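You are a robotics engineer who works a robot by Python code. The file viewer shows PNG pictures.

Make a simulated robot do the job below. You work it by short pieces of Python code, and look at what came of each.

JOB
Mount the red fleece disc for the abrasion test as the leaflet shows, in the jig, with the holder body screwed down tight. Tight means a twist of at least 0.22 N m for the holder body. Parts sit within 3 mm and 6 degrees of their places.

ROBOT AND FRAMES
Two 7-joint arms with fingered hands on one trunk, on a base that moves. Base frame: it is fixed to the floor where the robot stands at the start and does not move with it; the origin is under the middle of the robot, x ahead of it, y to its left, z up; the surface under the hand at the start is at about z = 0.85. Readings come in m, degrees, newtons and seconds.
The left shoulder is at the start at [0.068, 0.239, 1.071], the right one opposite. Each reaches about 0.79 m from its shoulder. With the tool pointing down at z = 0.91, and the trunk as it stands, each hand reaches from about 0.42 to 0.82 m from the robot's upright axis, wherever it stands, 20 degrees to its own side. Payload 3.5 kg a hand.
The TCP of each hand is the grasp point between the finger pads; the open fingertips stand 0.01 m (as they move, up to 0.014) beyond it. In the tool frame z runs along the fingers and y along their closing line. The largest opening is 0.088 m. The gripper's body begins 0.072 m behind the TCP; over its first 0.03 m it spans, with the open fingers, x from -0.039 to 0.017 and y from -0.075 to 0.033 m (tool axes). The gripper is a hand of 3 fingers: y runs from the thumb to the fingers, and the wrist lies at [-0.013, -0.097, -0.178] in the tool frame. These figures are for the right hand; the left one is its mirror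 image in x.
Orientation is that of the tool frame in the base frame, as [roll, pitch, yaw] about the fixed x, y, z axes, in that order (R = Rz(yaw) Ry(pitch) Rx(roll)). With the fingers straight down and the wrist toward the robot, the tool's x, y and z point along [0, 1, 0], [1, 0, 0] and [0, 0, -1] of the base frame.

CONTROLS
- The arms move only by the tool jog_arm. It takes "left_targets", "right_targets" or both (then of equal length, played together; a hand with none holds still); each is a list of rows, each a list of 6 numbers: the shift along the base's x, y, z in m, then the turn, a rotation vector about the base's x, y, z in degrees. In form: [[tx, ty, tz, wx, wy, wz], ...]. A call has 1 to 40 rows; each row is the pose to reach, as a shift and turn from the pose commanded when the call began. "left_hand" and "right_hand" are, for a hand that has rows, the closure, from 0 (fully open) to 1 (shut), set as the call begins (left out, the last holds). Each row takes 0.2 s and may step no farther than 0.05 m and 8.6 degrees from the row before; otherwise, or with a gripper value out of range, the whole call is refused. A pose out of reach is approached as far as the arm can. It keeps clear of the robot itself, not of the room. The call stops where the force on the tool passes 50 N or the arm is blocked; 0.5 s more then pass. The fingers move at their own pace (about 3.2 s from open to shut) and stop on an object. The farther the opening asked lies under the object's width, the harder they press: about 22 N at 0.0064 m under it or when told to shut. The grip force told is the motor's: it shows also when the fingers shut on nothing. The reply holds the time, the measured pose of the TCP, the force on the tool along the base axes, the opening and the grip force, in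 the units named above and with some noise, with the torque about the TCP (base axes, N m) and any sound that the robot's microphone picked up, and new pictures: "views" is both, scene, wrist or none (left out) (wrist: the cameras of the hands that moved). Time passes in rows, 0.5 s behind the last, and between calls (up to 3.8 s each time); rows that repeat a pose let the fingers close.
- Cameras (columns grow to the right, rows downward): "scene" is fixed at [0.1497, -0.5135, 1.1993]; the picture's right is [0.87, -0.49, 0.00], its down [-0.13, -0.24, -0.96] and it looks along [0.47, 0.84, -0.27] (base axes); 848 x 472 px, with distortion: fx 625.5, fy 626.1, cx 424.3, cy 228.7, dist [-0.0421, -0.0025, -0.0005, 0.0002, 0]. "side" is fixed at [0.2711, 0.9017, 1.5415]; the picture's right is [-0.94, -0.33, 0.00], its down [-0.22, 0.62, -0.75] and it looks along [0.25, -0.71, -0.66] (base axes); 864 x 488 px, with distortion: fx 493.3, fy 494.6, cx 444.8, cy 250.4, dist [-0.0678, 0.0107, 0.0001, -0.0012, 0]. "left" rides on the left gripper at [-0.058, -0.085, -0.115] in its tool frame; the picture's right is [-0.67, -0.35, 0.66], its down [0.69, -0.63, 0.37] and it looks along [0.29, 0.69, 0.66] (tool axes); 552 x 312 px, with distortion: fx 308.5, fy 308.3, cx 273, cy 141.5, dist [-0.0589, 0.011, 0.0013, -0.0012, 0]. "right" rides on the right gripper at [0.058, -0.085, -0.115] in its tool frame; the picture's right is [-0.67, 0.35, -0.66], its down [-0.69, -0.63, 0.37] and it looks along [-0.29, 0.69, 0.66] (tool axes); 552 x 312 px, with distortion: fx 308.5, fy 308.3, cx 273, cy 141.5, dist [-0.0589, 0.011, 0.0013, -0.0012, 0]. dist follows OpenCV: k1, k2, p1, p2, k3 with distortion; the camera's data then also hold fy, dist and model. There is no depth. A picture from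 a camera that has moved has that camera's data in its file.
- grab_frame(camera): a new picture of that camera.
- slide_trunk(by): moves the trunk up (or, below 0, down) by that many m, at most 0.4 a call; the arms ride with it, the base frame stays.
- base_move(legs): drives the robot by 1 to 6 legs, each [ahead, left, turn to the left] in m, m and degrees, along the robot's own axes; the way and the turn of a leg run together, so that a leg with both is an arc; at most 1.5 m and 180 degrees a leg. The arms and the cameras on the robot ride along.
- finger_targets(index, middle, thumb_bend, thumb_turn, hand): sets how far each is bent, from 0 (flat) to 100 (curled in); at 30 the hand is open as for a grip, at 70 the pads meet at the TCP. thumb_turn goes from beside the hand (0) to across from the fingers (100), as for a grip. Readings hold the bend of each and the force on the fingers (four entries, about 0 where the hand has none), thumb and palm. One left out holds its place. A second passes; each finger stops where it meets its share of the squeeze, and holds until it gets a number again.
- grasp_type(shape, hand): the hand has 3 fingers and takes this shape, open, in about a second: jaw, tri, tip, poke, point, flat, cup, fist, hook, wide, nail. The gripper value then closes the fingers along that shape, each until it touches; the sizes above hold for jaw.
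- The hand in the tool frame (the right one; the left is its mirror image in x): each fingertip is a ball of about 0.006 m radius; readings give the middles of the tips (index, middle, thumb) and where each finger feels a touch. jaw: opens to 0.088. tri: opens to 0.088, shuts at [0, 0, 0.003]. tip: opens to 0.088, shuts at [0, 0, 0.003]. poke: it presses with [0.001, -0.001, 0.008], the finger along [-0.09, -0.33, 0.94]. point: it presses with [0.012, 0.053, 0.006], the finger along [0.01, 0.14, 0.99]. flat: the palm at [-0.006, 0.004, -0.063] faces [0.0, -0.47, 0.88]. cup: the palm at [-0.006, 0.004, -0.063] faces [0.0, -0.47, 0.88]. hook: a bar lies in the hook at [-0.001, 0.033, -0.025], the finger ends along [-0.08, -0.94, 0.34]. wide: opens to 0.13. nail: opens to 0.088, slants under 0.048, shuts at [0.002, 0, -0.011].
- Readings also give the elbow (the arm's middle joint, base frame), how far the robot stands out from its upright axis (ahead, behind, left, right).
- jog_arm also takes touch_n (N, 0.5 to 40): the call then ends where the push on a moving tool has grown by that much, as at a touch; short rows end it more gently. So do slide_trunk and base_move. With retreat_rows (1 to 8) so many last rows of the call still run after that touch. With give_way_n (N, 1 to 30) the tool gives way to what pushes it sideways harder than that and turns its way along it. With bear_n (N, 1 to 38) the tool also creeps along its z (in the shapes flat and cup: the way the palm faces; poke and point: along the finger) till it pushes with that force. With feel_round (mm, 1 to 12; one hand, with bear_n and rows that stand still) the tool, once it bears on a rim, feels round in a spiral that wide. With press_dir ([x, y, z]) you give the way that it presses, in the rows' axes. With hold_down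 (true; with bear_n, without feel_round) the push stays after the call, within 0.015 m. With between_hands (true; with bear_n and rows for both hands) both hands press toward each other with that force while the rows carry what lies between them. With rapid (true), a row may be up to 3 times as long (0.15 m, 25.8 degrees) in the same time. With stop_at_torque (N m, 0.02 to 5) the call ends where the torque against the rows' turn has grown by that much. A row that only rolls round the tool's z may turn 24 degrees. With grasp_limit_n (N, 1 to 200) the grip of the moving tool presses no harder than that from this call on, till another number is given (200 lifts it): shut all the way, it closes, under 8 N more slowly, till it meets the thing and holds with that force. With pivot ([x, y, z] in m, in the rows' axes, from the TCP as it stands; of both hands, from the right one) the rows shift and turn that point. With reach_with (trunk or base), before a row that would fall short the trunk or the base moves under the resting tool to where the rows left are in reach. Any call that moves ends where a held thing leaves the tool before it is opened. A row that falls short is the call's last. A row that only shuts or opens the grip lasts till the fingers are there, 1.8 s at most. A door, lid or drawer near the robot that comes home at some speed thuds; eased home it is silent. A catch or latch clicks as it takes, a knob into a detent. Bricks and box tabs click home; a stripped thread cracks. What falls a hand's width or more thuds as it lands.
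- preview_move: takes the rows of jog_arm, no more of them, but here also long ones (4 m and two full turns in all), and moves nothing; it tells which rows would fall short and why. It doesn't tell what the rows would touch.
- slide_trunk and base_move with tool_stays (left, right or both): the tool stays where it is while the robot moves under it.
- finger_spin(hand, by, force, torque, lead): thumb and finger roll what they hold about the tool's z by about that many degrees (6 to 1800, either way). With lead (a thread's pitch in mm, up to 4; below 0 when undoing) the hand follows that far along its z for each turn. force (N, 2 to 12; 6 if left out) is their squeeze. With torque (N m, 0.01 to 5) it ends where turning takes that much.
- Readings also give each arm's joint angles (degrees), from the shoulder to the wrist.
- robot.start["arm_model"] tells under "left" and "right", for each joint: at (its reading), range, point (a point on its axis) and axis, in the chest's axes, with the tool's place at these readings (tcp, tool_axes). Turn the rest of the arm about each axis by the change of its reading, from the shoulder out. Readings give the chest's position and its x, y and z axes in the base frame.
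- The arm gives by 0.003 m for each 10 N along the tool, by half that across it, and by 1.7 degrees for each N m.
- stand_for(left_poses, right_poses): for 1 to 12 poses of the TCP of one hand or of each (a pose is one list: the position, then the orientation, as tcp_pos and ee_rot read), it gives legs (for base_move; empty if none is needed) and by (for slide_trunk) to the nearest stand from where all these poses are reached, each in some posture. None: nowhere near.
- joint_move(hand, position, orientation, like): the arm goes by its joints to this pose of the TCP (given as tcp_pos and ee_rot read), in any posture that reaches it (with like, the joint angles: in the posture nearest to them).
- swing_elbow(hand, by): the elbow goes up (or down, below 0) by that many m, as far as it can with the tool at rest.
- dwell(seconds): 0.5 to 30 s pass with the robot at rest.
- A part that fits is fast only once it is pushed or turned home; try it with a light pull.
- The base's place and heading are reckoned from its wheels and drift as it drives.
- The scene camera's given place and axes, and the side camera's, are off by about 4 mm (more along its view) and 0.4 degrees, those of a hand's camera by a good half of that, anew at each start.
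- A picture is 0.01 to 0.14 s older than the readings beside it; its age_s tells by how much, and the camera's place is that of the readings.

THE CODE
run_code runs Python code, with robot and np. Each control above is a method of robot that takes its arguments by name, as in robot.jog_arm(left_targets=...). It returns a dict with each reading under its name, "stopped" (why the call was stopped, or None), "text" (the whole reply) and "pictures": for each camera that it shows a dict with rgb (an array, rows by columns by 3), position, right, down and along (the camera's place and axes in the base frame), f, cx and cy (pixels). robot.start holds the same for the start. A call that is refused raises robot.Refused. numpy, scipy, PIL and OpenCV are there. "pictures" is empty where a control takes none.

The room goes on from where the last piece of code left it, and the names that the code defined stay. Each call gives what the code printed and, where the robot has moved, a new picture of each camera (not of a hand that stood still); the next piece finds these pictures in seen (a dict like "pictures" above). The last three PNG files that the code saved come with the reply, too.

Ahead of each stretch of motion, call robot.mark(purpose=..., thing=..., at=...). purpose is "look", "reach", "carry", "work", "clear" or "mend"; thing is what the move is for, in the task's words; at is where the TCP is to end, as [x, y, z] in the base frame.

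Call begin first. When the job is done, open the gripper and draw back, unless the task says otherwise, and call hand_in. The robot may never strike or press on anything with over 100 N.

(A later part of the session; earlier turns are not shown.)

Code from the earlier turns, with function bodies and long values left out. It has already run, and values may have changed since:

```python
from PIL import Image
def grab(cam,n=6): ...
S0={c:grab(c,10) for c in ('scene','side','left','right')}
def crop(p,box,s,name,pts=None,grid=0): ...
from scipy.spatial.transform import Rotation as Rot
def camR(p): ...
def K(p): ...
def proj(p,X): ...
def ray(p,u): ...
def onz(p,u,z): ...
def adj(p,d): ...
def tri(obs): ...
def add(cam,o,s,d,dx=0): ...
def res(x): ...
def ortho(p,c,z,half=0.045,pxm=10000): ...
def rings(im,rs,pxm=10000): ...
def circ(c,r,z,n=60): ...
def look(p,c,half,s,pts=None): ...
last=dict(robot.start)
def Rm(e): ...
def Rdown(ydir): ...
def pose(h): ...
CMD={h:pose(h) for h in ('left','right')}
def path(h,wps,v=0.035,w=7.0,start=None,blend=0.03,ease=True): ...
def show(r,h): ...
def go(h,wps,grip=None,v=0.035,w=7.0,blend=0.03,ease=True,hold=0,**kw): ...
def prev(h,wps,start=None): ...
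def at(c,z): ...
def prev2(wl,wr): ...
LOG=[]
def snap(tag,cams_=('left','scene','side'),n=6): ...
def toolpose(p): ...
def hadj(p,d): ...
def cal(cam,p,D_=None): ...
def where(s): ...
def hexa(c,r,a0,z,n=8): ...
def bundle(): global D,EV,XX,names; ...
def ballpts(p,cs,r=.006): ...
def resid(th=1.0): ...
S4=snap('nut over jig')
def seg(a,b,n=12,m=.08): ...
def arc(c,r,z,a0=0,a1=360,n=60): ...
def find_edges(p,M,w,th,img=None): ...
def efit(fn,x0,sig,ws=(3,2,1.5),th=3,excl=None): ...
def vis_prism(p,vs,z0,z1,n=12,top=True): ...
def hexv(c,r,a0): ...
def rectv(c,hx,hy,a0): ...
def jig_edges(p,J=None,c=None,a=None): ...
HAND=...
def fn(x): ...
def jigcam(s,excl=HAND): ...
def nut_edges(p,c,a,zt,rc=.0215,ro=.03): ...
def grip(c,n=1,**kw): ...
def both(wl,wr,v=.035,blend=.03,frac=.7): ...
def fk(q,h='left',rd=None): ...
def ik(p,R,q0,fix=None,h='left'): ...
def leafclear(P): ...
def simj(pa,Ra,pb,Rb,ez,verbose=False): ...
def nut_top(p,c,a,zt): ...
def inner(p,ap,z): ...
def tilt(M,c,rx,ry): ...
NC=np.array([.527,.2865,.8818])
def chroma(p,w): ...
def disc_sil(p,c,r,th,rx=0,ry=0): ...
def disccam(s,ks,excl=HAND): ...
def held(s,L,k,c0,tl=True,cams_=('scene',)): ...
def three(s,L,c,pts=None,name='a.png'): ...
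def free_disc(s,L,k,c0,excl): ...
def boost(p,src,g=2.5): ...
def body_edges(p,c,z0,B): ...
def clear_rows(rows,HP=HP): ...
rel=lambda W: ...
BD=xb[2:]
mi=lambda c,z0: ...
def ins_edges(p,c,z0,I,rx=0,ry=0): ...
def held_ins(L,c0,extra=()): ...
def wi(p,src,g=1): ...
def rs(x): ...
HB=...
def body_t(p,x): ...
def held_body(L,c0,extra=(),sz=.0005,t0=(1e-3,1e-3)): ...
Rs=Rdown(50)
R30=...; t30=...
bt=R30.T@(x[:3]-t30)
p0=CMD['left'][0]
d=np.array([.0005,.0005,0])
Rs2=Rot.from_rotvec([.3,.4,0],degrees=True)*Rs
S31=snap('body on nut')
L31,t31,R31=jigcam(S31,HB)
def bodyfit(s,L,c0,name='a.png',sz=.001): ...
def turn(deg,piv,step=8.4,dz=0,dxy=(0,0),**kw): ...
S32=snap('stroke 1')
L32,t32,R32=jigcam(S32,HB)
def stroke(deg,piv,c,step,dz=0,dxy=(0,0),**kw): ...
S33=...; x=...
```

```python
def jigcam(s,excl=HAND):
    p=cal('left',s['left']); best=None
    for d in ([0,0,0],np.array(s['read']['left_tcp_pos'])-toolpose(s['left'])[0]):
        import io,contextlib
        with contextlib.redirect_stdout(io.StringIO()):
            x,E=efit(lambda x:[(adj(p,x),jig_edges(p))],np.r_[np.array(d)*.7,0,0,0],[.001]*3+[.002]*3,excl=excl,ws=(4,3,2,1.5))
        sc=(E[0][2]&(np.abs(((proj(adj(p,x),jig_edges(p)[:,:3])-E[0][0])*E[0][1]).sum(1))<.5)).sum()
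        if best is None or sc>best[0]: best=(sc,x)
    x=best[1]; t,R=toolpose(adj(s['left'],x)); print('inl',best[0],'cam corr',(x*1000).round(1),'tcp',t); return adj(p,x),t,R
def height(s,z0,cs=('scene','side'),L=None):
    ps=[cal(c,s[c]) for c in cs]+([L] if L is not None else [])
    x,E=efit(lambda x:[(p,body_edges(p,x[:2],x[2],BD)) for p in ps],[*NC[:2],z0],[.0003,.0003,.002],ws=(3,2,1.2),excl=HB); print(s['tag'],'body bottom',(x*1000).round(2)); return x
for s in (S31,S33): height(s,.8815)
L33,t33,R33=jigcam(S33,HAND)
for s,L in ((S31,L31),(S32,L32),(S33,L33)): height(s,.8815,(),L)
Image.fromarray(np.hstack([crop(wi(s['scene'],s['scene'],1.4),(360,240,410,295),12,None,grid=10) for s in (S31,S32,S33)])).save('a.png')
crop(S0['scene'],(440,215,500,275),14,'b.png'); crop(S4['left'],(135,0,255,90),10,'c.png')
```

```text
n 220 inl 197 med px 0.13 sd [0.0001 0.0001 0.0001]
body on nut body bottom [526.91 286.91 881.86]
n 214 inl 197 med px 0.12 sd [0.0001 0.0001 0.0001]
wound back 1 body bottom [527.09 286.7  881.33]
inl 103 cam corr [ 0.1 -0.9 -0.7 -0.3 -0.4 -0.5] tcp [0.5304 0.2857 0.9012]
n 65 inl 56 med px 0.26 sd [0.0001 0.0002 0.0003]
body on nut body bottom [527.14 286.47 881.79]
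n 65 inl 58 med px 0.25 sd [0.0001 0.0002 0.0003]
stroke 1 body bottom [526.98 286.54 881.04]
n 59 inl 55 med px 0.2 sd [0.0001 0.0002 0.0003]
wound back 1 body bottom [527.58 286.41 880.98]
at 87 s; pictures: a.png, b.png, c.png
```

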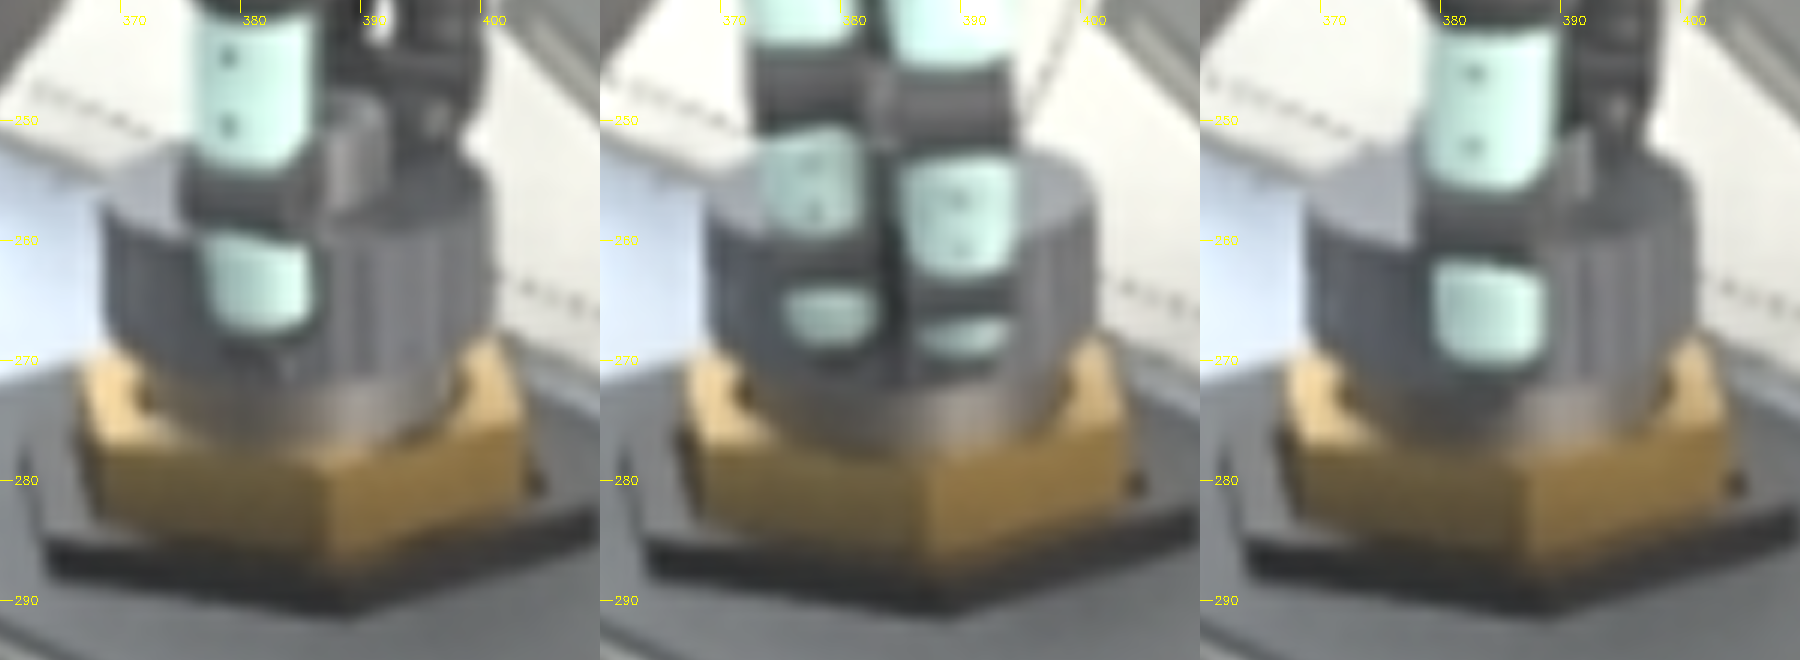

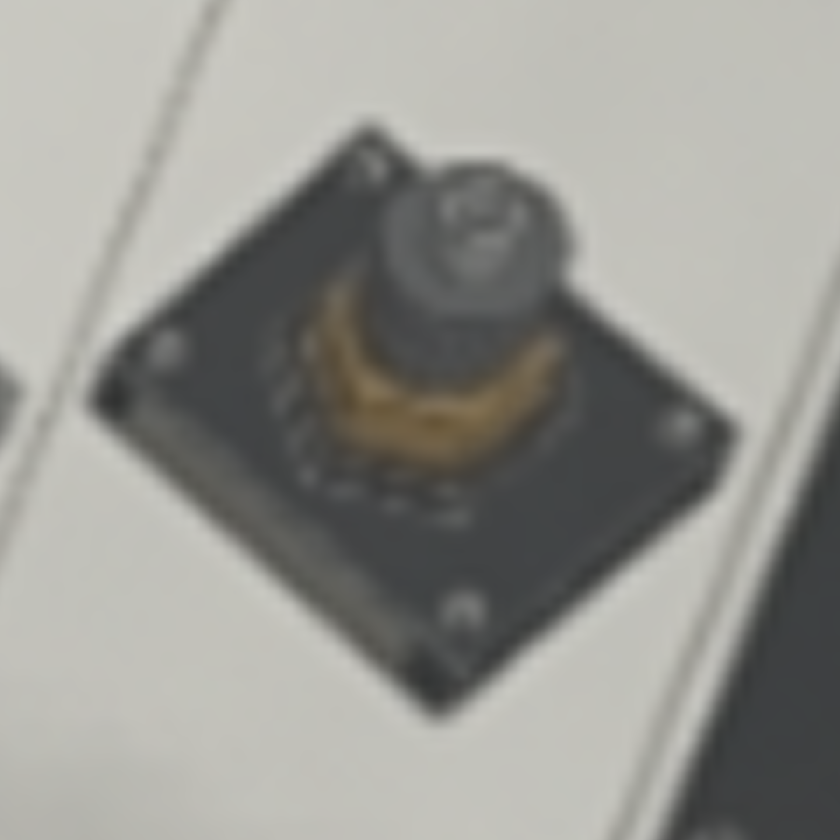

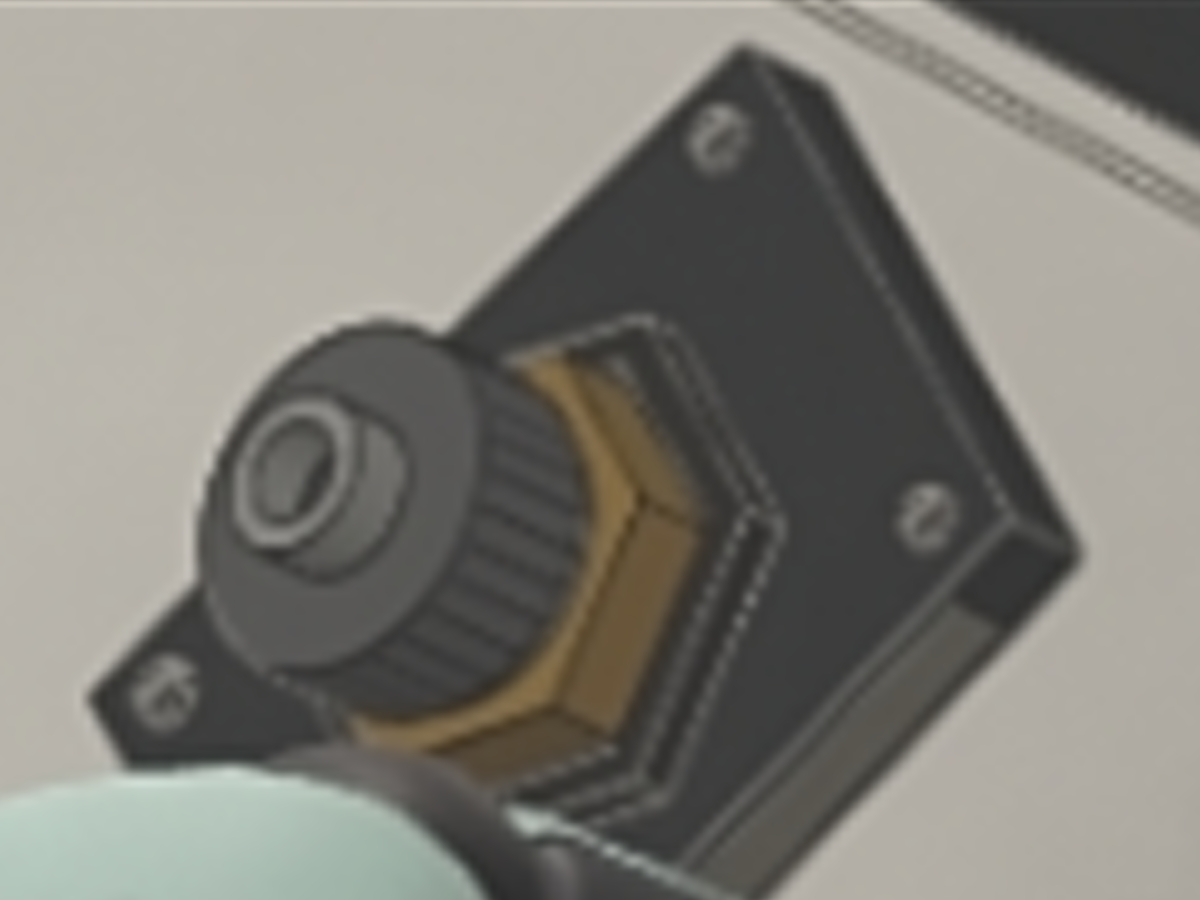

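```python
GC=np.array([.0026,-.0008,0])
def stroke(deg,t,R,c,step,dz=0,**kw):
    n=int(np.ceil(abs(deg)/step)); w=np.r_[.5,np.ones(n-1),.5]; s=np.cumsum(w)/w.sum()
    piv=R@GC; dxy=np.clip((NC-t-piv)[:2],-.002,.002)*.7; print('centring',dxy*1000)
    rows=[[0]*6]+[[dxy[0]*min(1,3*u),dxy[1]*min(1,3*u),dz*u,0,0,deg*u] for u in s]
    rows=np.round(rows,5).tolist()
    pr=robot.preview_move(left_targets=rows); assert 'every row' in pr['text'],pr['text']
    r=robot.jog_arm(left_targets=rows,left_hand=c,pivot=[float(piv[0]),float(piv[1]),0.0],**kw); last.update(r); show(r,'left'); return r
r=stroke(-170,t33,R33,1.0,13,bear_n=4,stop_at_torque=0.2,grasp_limit_n=14)
S34=snap('stroke 2'); L34,t34,R34=jigcam(S34,HB)
x=height(S34,.8803,('scene',),L34); x=bodyfit(S34,L34,x)
```

```text
centring [-0.5645  0.0318]
t 92.1 stopped None
   tcp_pos [0.5252, 0.2857, 0.8999]
   ee_rot [-179.9, -0.7, -22.9]
   wrist_force [2.8, 0.5, 3.6]
   wrist_torque [-0.05, -0.01, 0.02]
   width 0.039
   finger_force 14.0
   bend [53.0, 52.0, 54.0, 100.0]
   finger forces [8.7, 5.2, 0.1, 0.0, 14.6, 0.1]
   fingertips [[-0.005, 0.0255, 0.0027], [0.0091, 0.026, 0.0033], [-0.0001, -0.028, 0.0017]]
   joint angles [78.8, 73.2, -59.6, 80.9, 161.3, -106.8, -54.2]
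   elbow [0.2976, 0.4665, 1.0789]
   ["left joints allow a turn about the tool's z of: [10.0, -180.0]", 'chest position: [0.0448, 0.0, 1.0715]']
cam in tool [-0.0595 -0.0862 -0.1138] [[-0.6694, -0.3459, 0.6575], [0.6856, -0.6286, 0.3673], [0.2862, 0.6966, 0.6579]]
inl 116 cam corr [-0.1 -0.2 -0.9 -0.5 -0.6  1.1] tcp [0.5244 0.2865 0.8983]
n 143 inl 122 med px 0.25 sd [0.0001 0.0001 0.0001]
stroke 2 body bottom [527.03 286.63 880.38]
n 60 inl 51 med px 0.21 sd [0.0002 0.0004 0.0004 0.4685 0.3787]
body [0.527  0.2869 0.8802 0.5766 0.0873]
n 185 inl 143 med px 0.27 sd [0.0002 0.0003 0.0001 0.3595 0.3126]
body [ 0.5271  0.287   0.8804  0.442  -0.1242]
off [-0.13 -0.45  1.44]
at 92 s; pictures: scene, left, side, a.png
```

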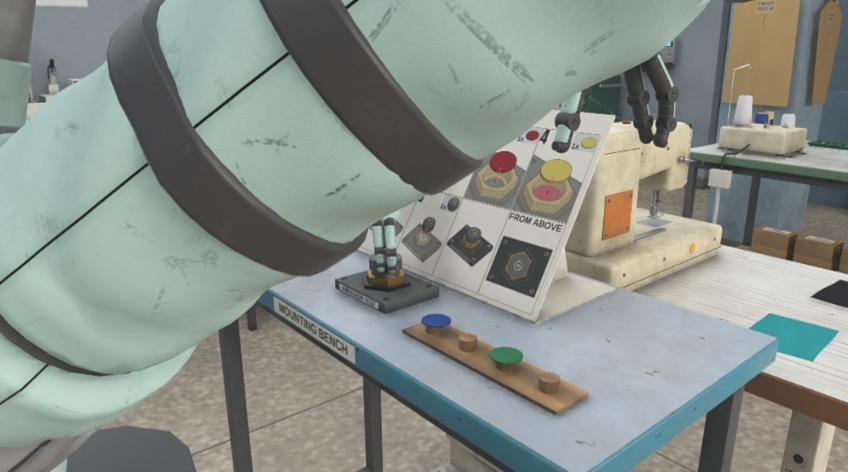

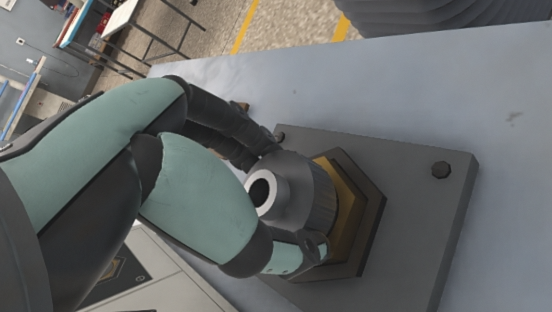

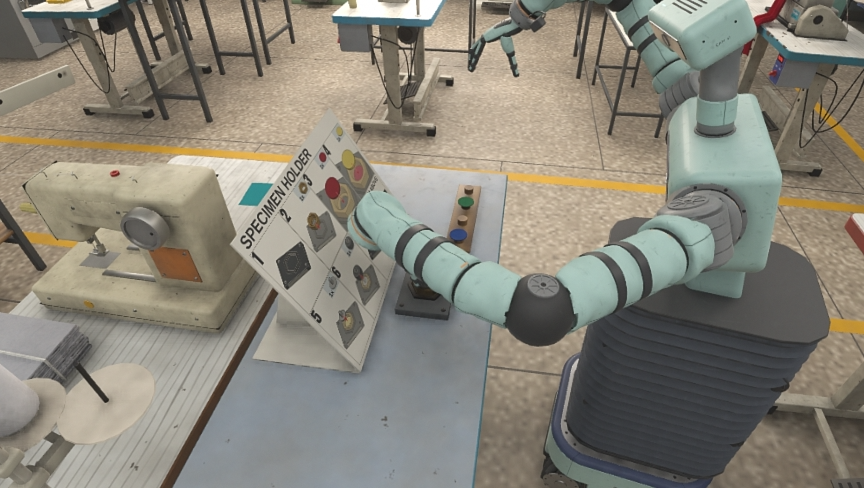

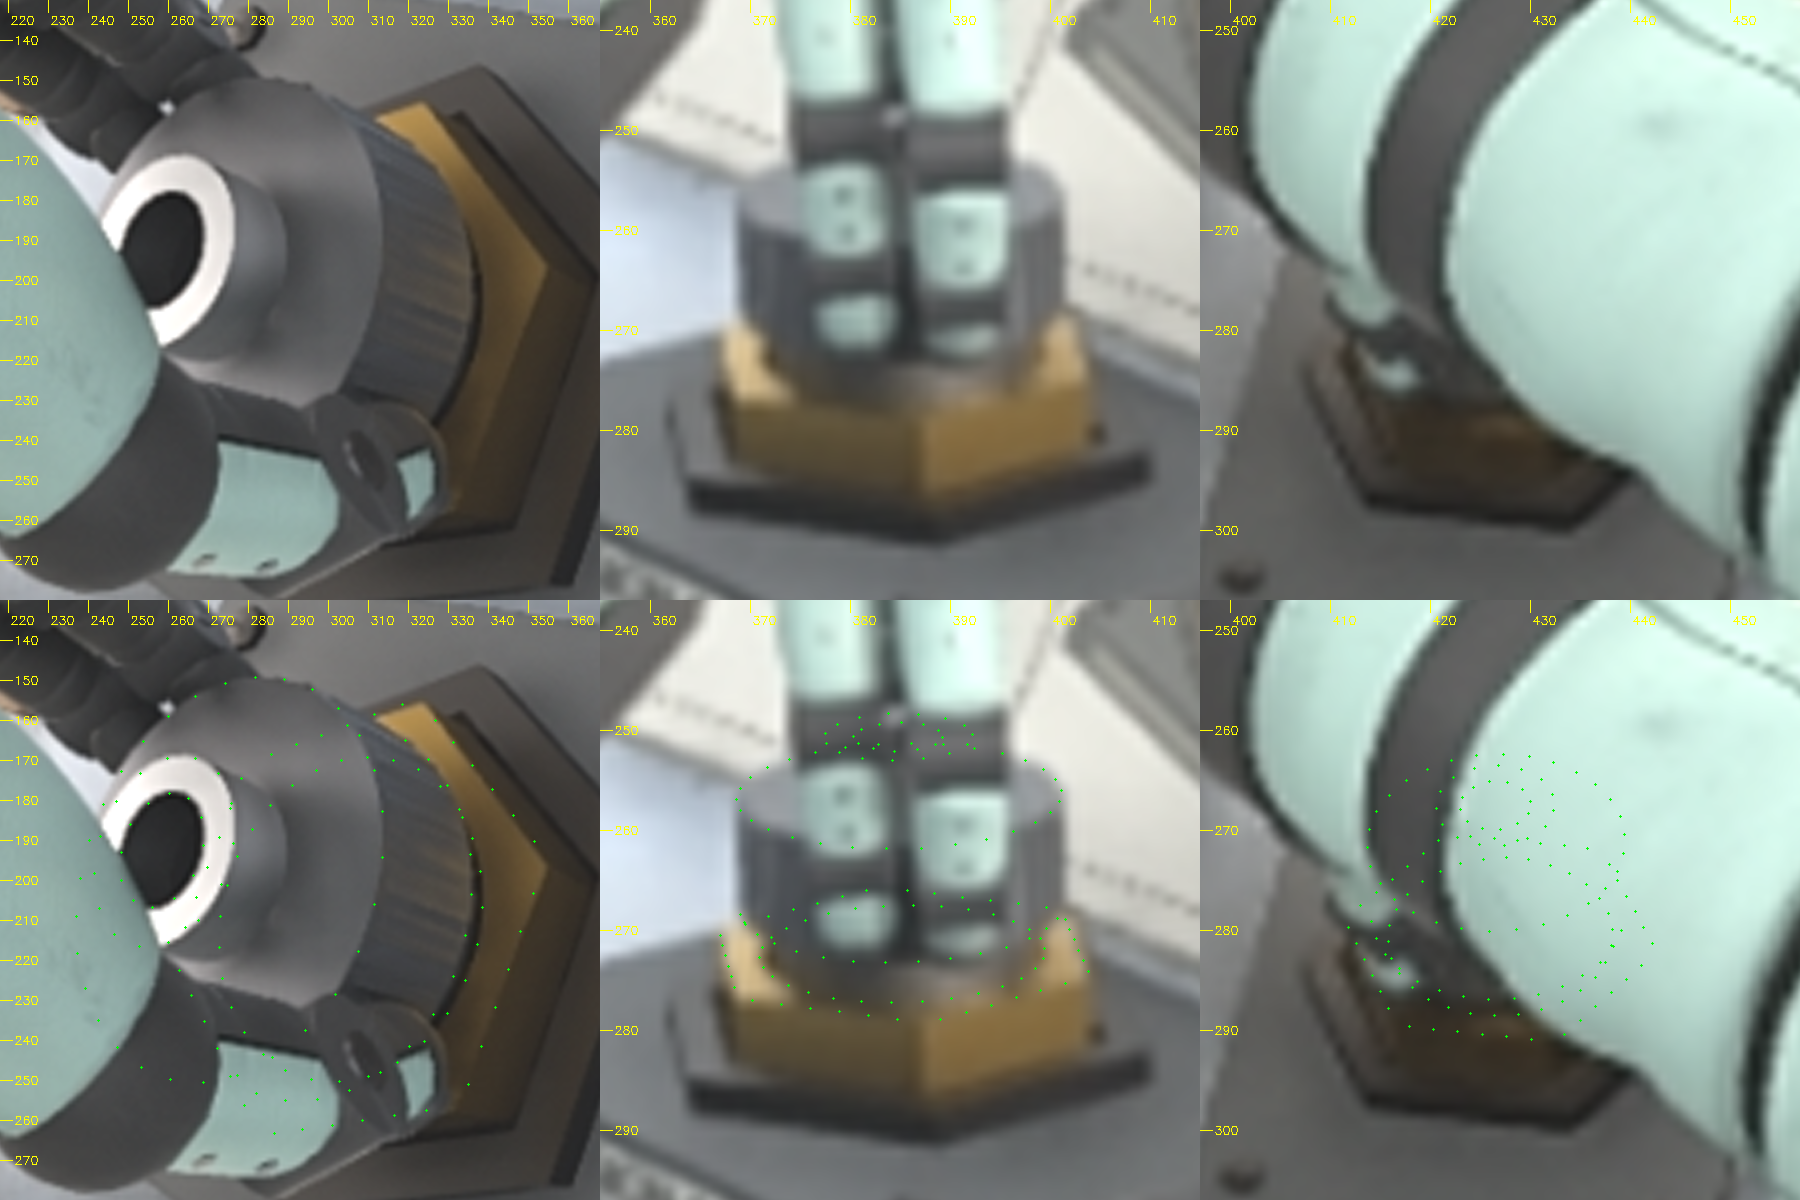

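```python
import io,contextlib
def quiet(f,*a,**k):
    with contextlib.redirect_stdout(io.StringIO()): return f(*a,**k)
def brief(r): print('  t',r['time'],r['stopped'],'F',r['left_wrist_force'],'T',r['left_wrist_torque'],'w',r['left_width'],r['left_finger forces'],'rot',r['left_ee_rot'],'q',r['left_joint angles'],[l for l in r['text'].split('\n') if not l.startswith(('left','right','time','trunk travel','robot x','stands out','chest'))])
zb=.8804; tt,RR=t34,R34; relax=.0013; NS=2
def cycle():
    global zb,tt,RR,relax,NS,sA,sB,LA,LB
    yaw=last['left_ee_rot'][2]
    r=quiet(stroke,147-yaw,tt,RR,.38,20,dz=float(np.clip(zb+.0215-(tt[2]-relax),-.002,.005))); brief(r); relax=0
    if r['stopped']: return False
    sA=quiet(snap,'back'); LA,tt,RR=quiet(jigcam,sA,HAND); x=quiet(height,sA,zb); print('back: tcp',tt,'body',x*1000)
    r=quiet(stroke,-170,tt,RR,1.0,14,dz=-.0008,stop_at_torque=0.15,grasp_limit_n=8); brief(r); NS+=1
    sB=quiet(snap,'stroke'); LB,tt,RR=quiet(jigcam,sB,HB); x=quiet(height,sB,zb-.0007,('scene',),LB); print('stroke',NS,'tcp',tt,'body',x*1000)
    ok=(not r['stopped']) and zb-x[2]>.0003; zb=x[2]
    return ok
for i in range(3):
    if not cycle(): break
x=bodyfit(sB,LB,at(NC,zb))
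```

```text
t 96.0 None F [-0.2, 0.7, 0.2] T [0.0, -0.02, 0.01] w 0.0538 [0.0, 0.1, 0.0, 0.0, 0.0, 0.0] rot [179.9, -0.5, 147.0] q [98.9, 73.4, -83.2, 116.0, 107.4, -122.3, 163.1] []
back: tcp [0.5308 0.2855 0.9023] body [527.1221 286.6364 880.5269]
  t 100.2 None F [-0.2, -0.1, -0.6] T [0.02, -0.05, 0.03] w 0.0395 [4.4, 3.6, 0.0, 0.1, 7.5, 0.0] rot [179.9, -0.8, -23.1] q [78.8, 73.4, -58.7, 81.1, 161.8, -107.7, -53.6] []
stroke 3 tcp [0.5239 0.2867 0.9016] body [526.9993 286.7557 879.7612]
  t 103.8 None F [-0.4, -0.2, 0.5] T [0.01, -0.02, 0.02] w 0.0545 [0.0, 0.1, 0.1, 0.1, 0.0, 0.0] rot [-180.0, -0.3, 147.3] q [99.6, 73.3, -84.1, 116.1, 107.5, -122.0, 163.4] []
back: tcp [0.5299 0.2854 0.9013] body [527.0508 286.6687 879.8377]
  t 108.1 None F [1.5, 0.0, -0.1] T [0.02, -0.03, 0.05] w 0.0396 [4.4, 3.3, 0.0, 0.1, 7.5, 0.1] rot [179.7, -0.8, -23.1] q [79.5, 73.6, -60.1, 80.9, 162.1, -107.1, -54.4] []
stroke 4 tcp [0.524  0.2869 0.9004] body [527.027  286.7051 879.0179]
  t 111.5 None F [0.3, 0.5, 0.2] T [-0.02, -0.04, -0.03] w 0.056 [0.0, 0.0, 0.0, 0.2, 0.0, 0.0] rot [-179.9, -0.3, 147.2] q [98.7, 73.5, -83.4, 116.3, 107.1, -121.9, 163.2] []
back: tcp [0.5293 0.2853 0.9002] body [527.0335 286.6628 879.1271]
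  t 115.7 None F [1.9, -3.8, 1.7] T [-0.02, -0.01, 0.07] w 0.04 [5.7, 4.1, 0.1, 0.0, 7.2, 0.0] rot [179.7, -0.8, -22.7] q [79.1, 73.3, -60.2, 80.5, 161.7, -106.6, -54.8] []
stroke 5 tcp [0.5251 0.2866 0.8995] body [527.1525 286.8251 878.3746]
n 71 inl 62 med px 0.21 sd [0.0002 0.0003 0.0003 0.3854 0.3513]
body [0.527  0.287  0.8784 0.2206 0.2972]
n 198 inl 147 med px 0.26 sd [0.0002 0.0002 0.0001 0.2963 0.295 ]
body [0.5271 0.2872 0.8784 0.5129 0.1256]
off [-0.12 -0.71  3.4 ]
at 116 s; pictures: scene, side, a.png
```

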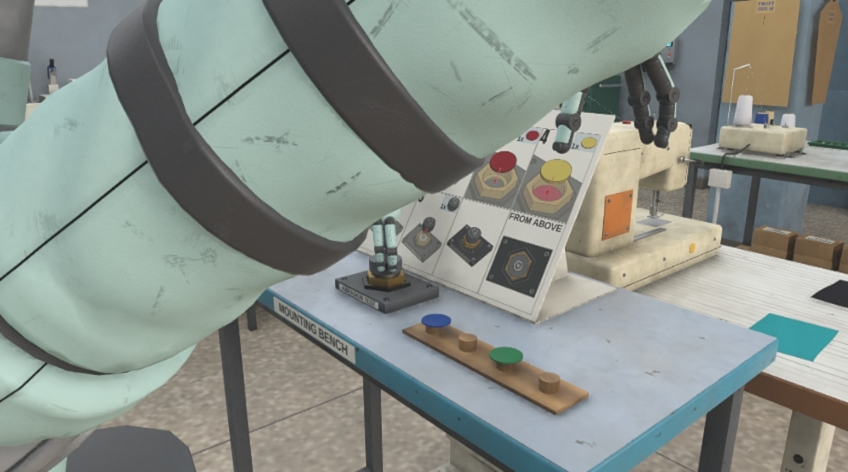

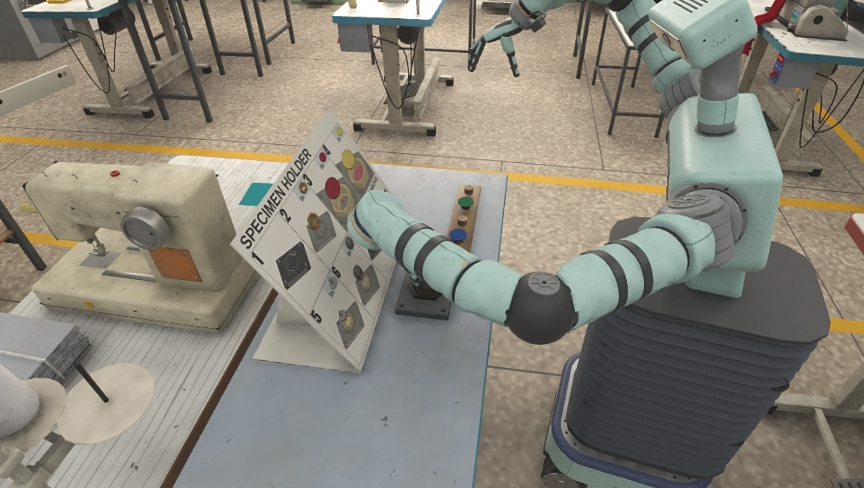

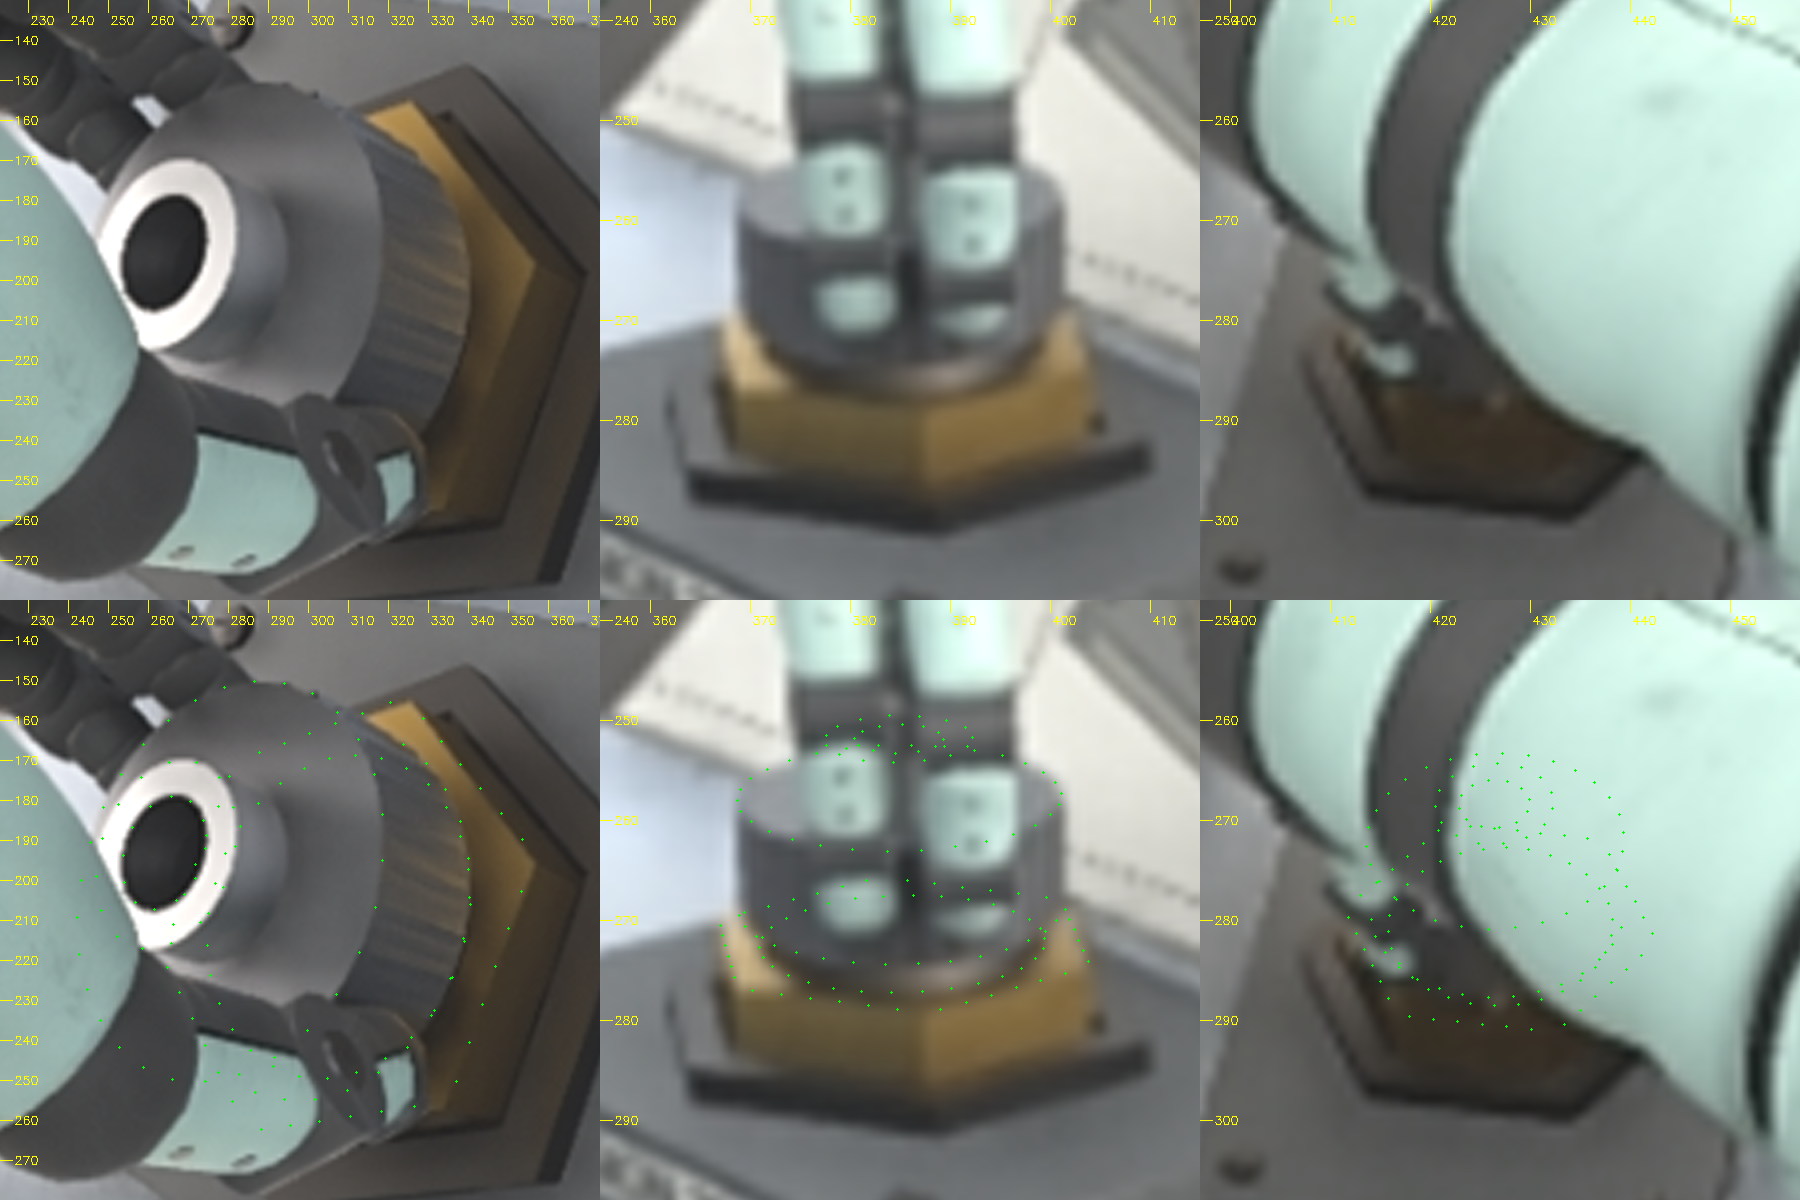

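```python
for i in range(4):
    if not cycle() or abs(last['left_wrist_torque'][2])>.13: break
x=bodyfit(sB,LB,at(NC,zb))
```

```text
t 119.2 None F [0.3, 0.8, 0.6] T [0.01, -0.01, -0.03] w 0.0549 [0.0, 0.0, 0.1, 0.1, 0.0, 0.1] rot [180.0, -0.2, 146.9] q [98.8, 73.7, -83.3, 116.6, 106.9, -121.8, 163.1] []
back: tcp [0.5294 0.2858 0.899 ] body [527.0567 286.7337 878.4956]
  t 123.5 None F [-0.1, -0.8, -0.5] T [0.02, 0.02, 0.03] w 0.0392 [4.6, 3.4, 0.1, 0.1, 7.6, 0.1] rot [179.7, -0.4, -23.1] q [79.0, 72.9, -59.7, 80.2, 162.0, -107.8, -54.2] []
stroke 6 tcp [0.5247 0.2872 0.8988] body [527.0743 286.701  877.7017]
  t 127.0 None F [0.0, 0.0, 0.2] T [0.01, 0.02, 0.01] w 0.0565 [0.0, 0.0, 0.0, 0.0, 0.0, 0.1] rot [179.8, -0.2, 147.2] q [99.5, 73.8, -84.3, 116.6, 106.7, -121.3, 163.0] []
back: tcp [0.5288 0.2864 0.8996] body [527.1065 286.625  877.6817]
  t 131.2 stopped in row 13 (left hand): the torque grew by the amount asked; the commanded pose is now the measured one F [-2.4, -2.2, -1.6] T [-0.02, 0.01, 0.14] w 0.0375 [4.5, 4.2, 0.1, 0.0, 7.9, 0.1] rot [179.8, -0.7, 4.3] q [75.2, 82.2, -59.5, 93.2, 149.2, -80.3, -41.5] ['stopped in row 13 (left hand): the torque grew by the amount asked; the commanded pose is now the measured one']
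stroke 7 tcp [0.5229 0.2839 0.8997] body [527.0273 286.4286 877.159 ]
n 70 inl 59 med px 0.26 sd [0.0002 0.0003 0.0003 0.4286 0.3571]
body [ 0.5268  0.2865  0.8771 -0.0089  0.3343]
n 232 inl 177 med px 0.27 sd [0.0002 0.0002 0.0001 0.3355 0.2918]
body [ 0.527   0.2863  0.8771 -0.1676  0.1548]
off [0.04 0.18 4.68]
at 131 s; pictures: scene, left, side, a.png
```

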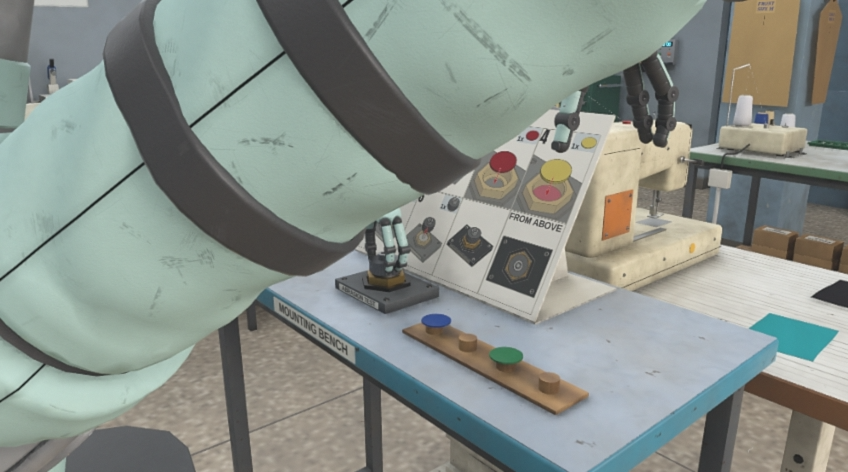

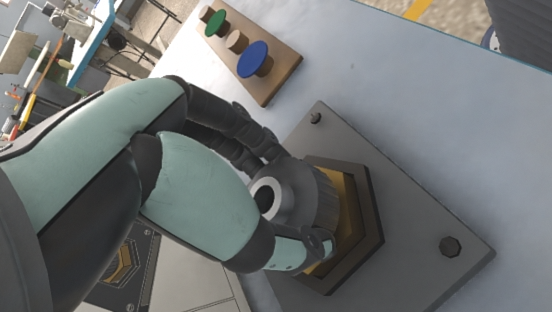

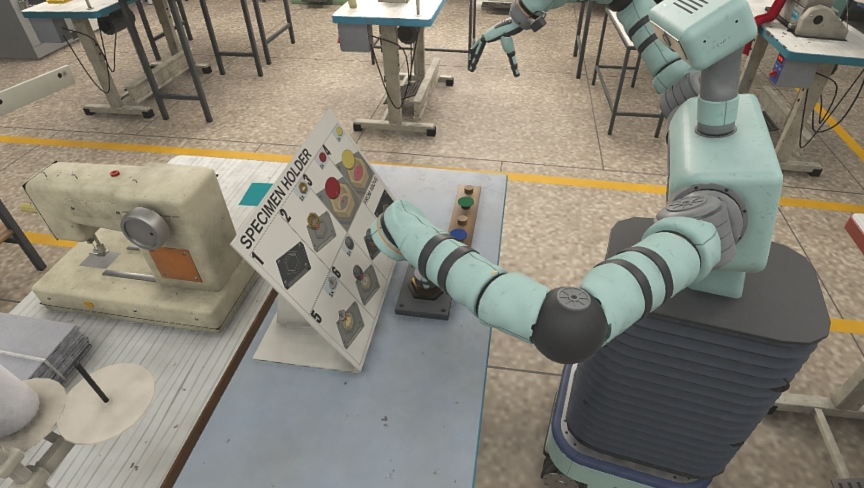

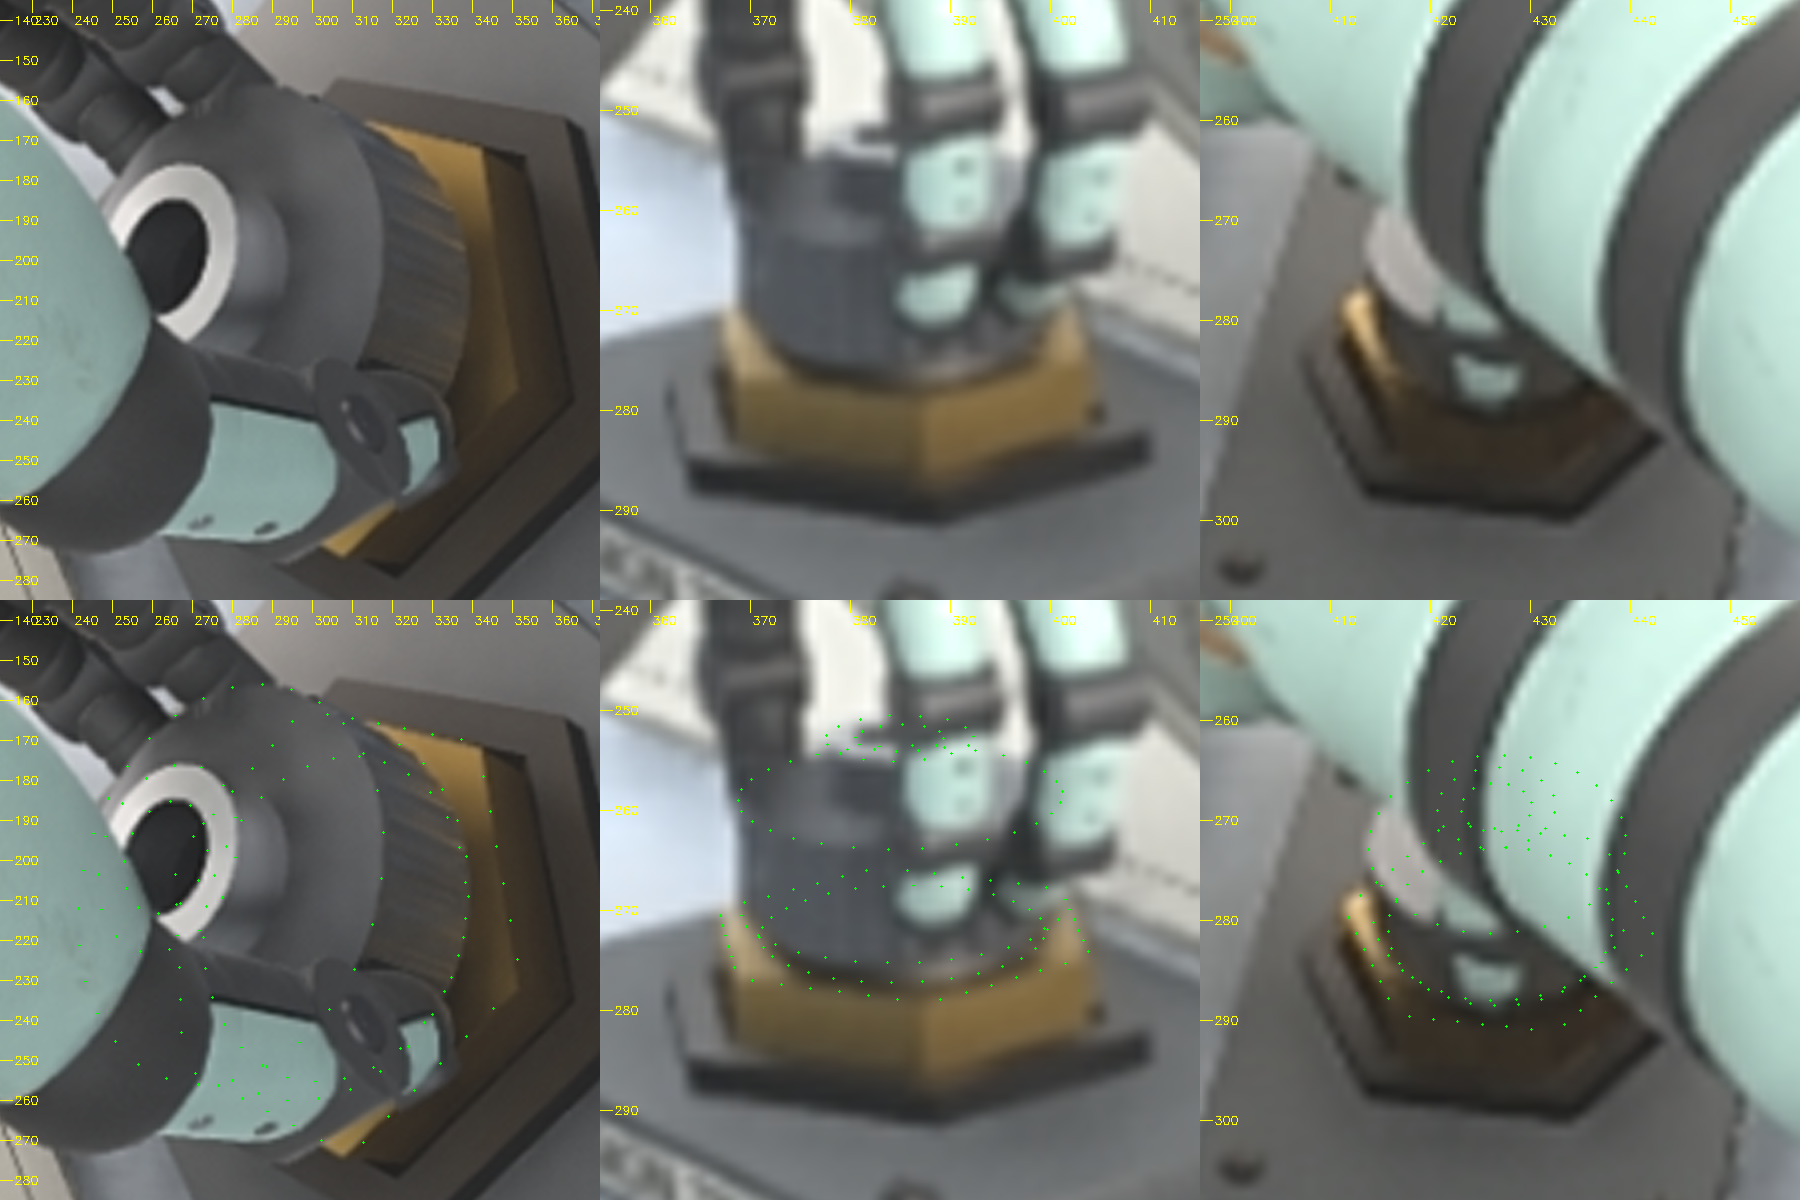

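```python
print(last['text']); print(RR.T@(x[:3]-tt))
Image.fromarray(np.hstack([crop(wi(s['left'],s['left'],1.5),(210,110,370,290),5,None) for s in (LOG[-3],sB)])).save('a.png')
```

```text
time: 131.2
left_tcp_pos: [0.5242, 0.2822, 0.9004]
left_ee_rot: [179.8, -0.7, 4.3]
left_wrist_force: [-2.4, -2.2, -1.6]
left_wrist_torque: [-0.02, 0.01, 0.14]
left_width: 0.0375
left_finger_force: 8.5
left_shape: jaw
left_bend: [54.0, 53.0, 51.0, 99.0]
left_finger forces: [4.5, 4.2, 0.1, 0.0, 7.9, 0.1]
left_fingertips: [[-0.0054, 0.0239, 0.0041], [0.0093, 0.0249, 0.0047], [-0.0031, -0.0291, 0.0031]]
left_touch: [[-0.0049, 0.0189, 0.004], [0.0077, 0.0217, 0.0037], [-0.0019, -0.0245, 0.0038]]
left_joint angles: [75.2, 82.2, -59.5, 93.2, 149.2, -80.3, -41.5]
left_elbow: [0.2576, 0.4924, 1.092]
right_tcp_pos: [0.5268, -0.1393, 1.132]
right_ee_rot: [-179.9, 0.1, 89.9]
right_wrist_force: [0.6, -0.7, 0.7]
right_wrist_torque: [0.0, -0.04, -0.03]
right_width: 0.0877
right_finger_force: 0.1
right_shape: jaw
right_bend: [30.0, 30.0, 30.0, 97.0]
right_finger forces: [0.1, 0.0, 0.0, 0.1, 0.0, 0.0]
right_fingertips: [[0.0045, 0.0485, 0.002], [-0.0092, 0.0503, 0.0029], [-0.0005, -0.0503, -0.0001]]
right_joint angles: [135.6, 69.9, -86.4, 105.8, -117.1, 97.3, -143.7]
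right_elbow: [0.2909, -0.4017, 1.2606]
left joints allow a turn about the tool's z of: [40.0, -150.0]
trunk travel left (down, up): [-0.157, 0.297]
robot x, y, heading: [0.0012, -0.0012, -0.0]
stands out: [0.592, 0.233, 0.56, 0.465]
chest position: [0.0456, 0.0012, 1.0724]
chest axes: [[0.9714, -0.0001, -0.2373], [0.0, 1.0, -0.0004], [0.2373, 0.0003, 0.9714]]
stopped in row 13 (left hand): the torque grew by the amount asked; the commanded pose is now the measured one
[ 0.004  -0.0023  0.0226]
at 131 s; pictures: a.png
```

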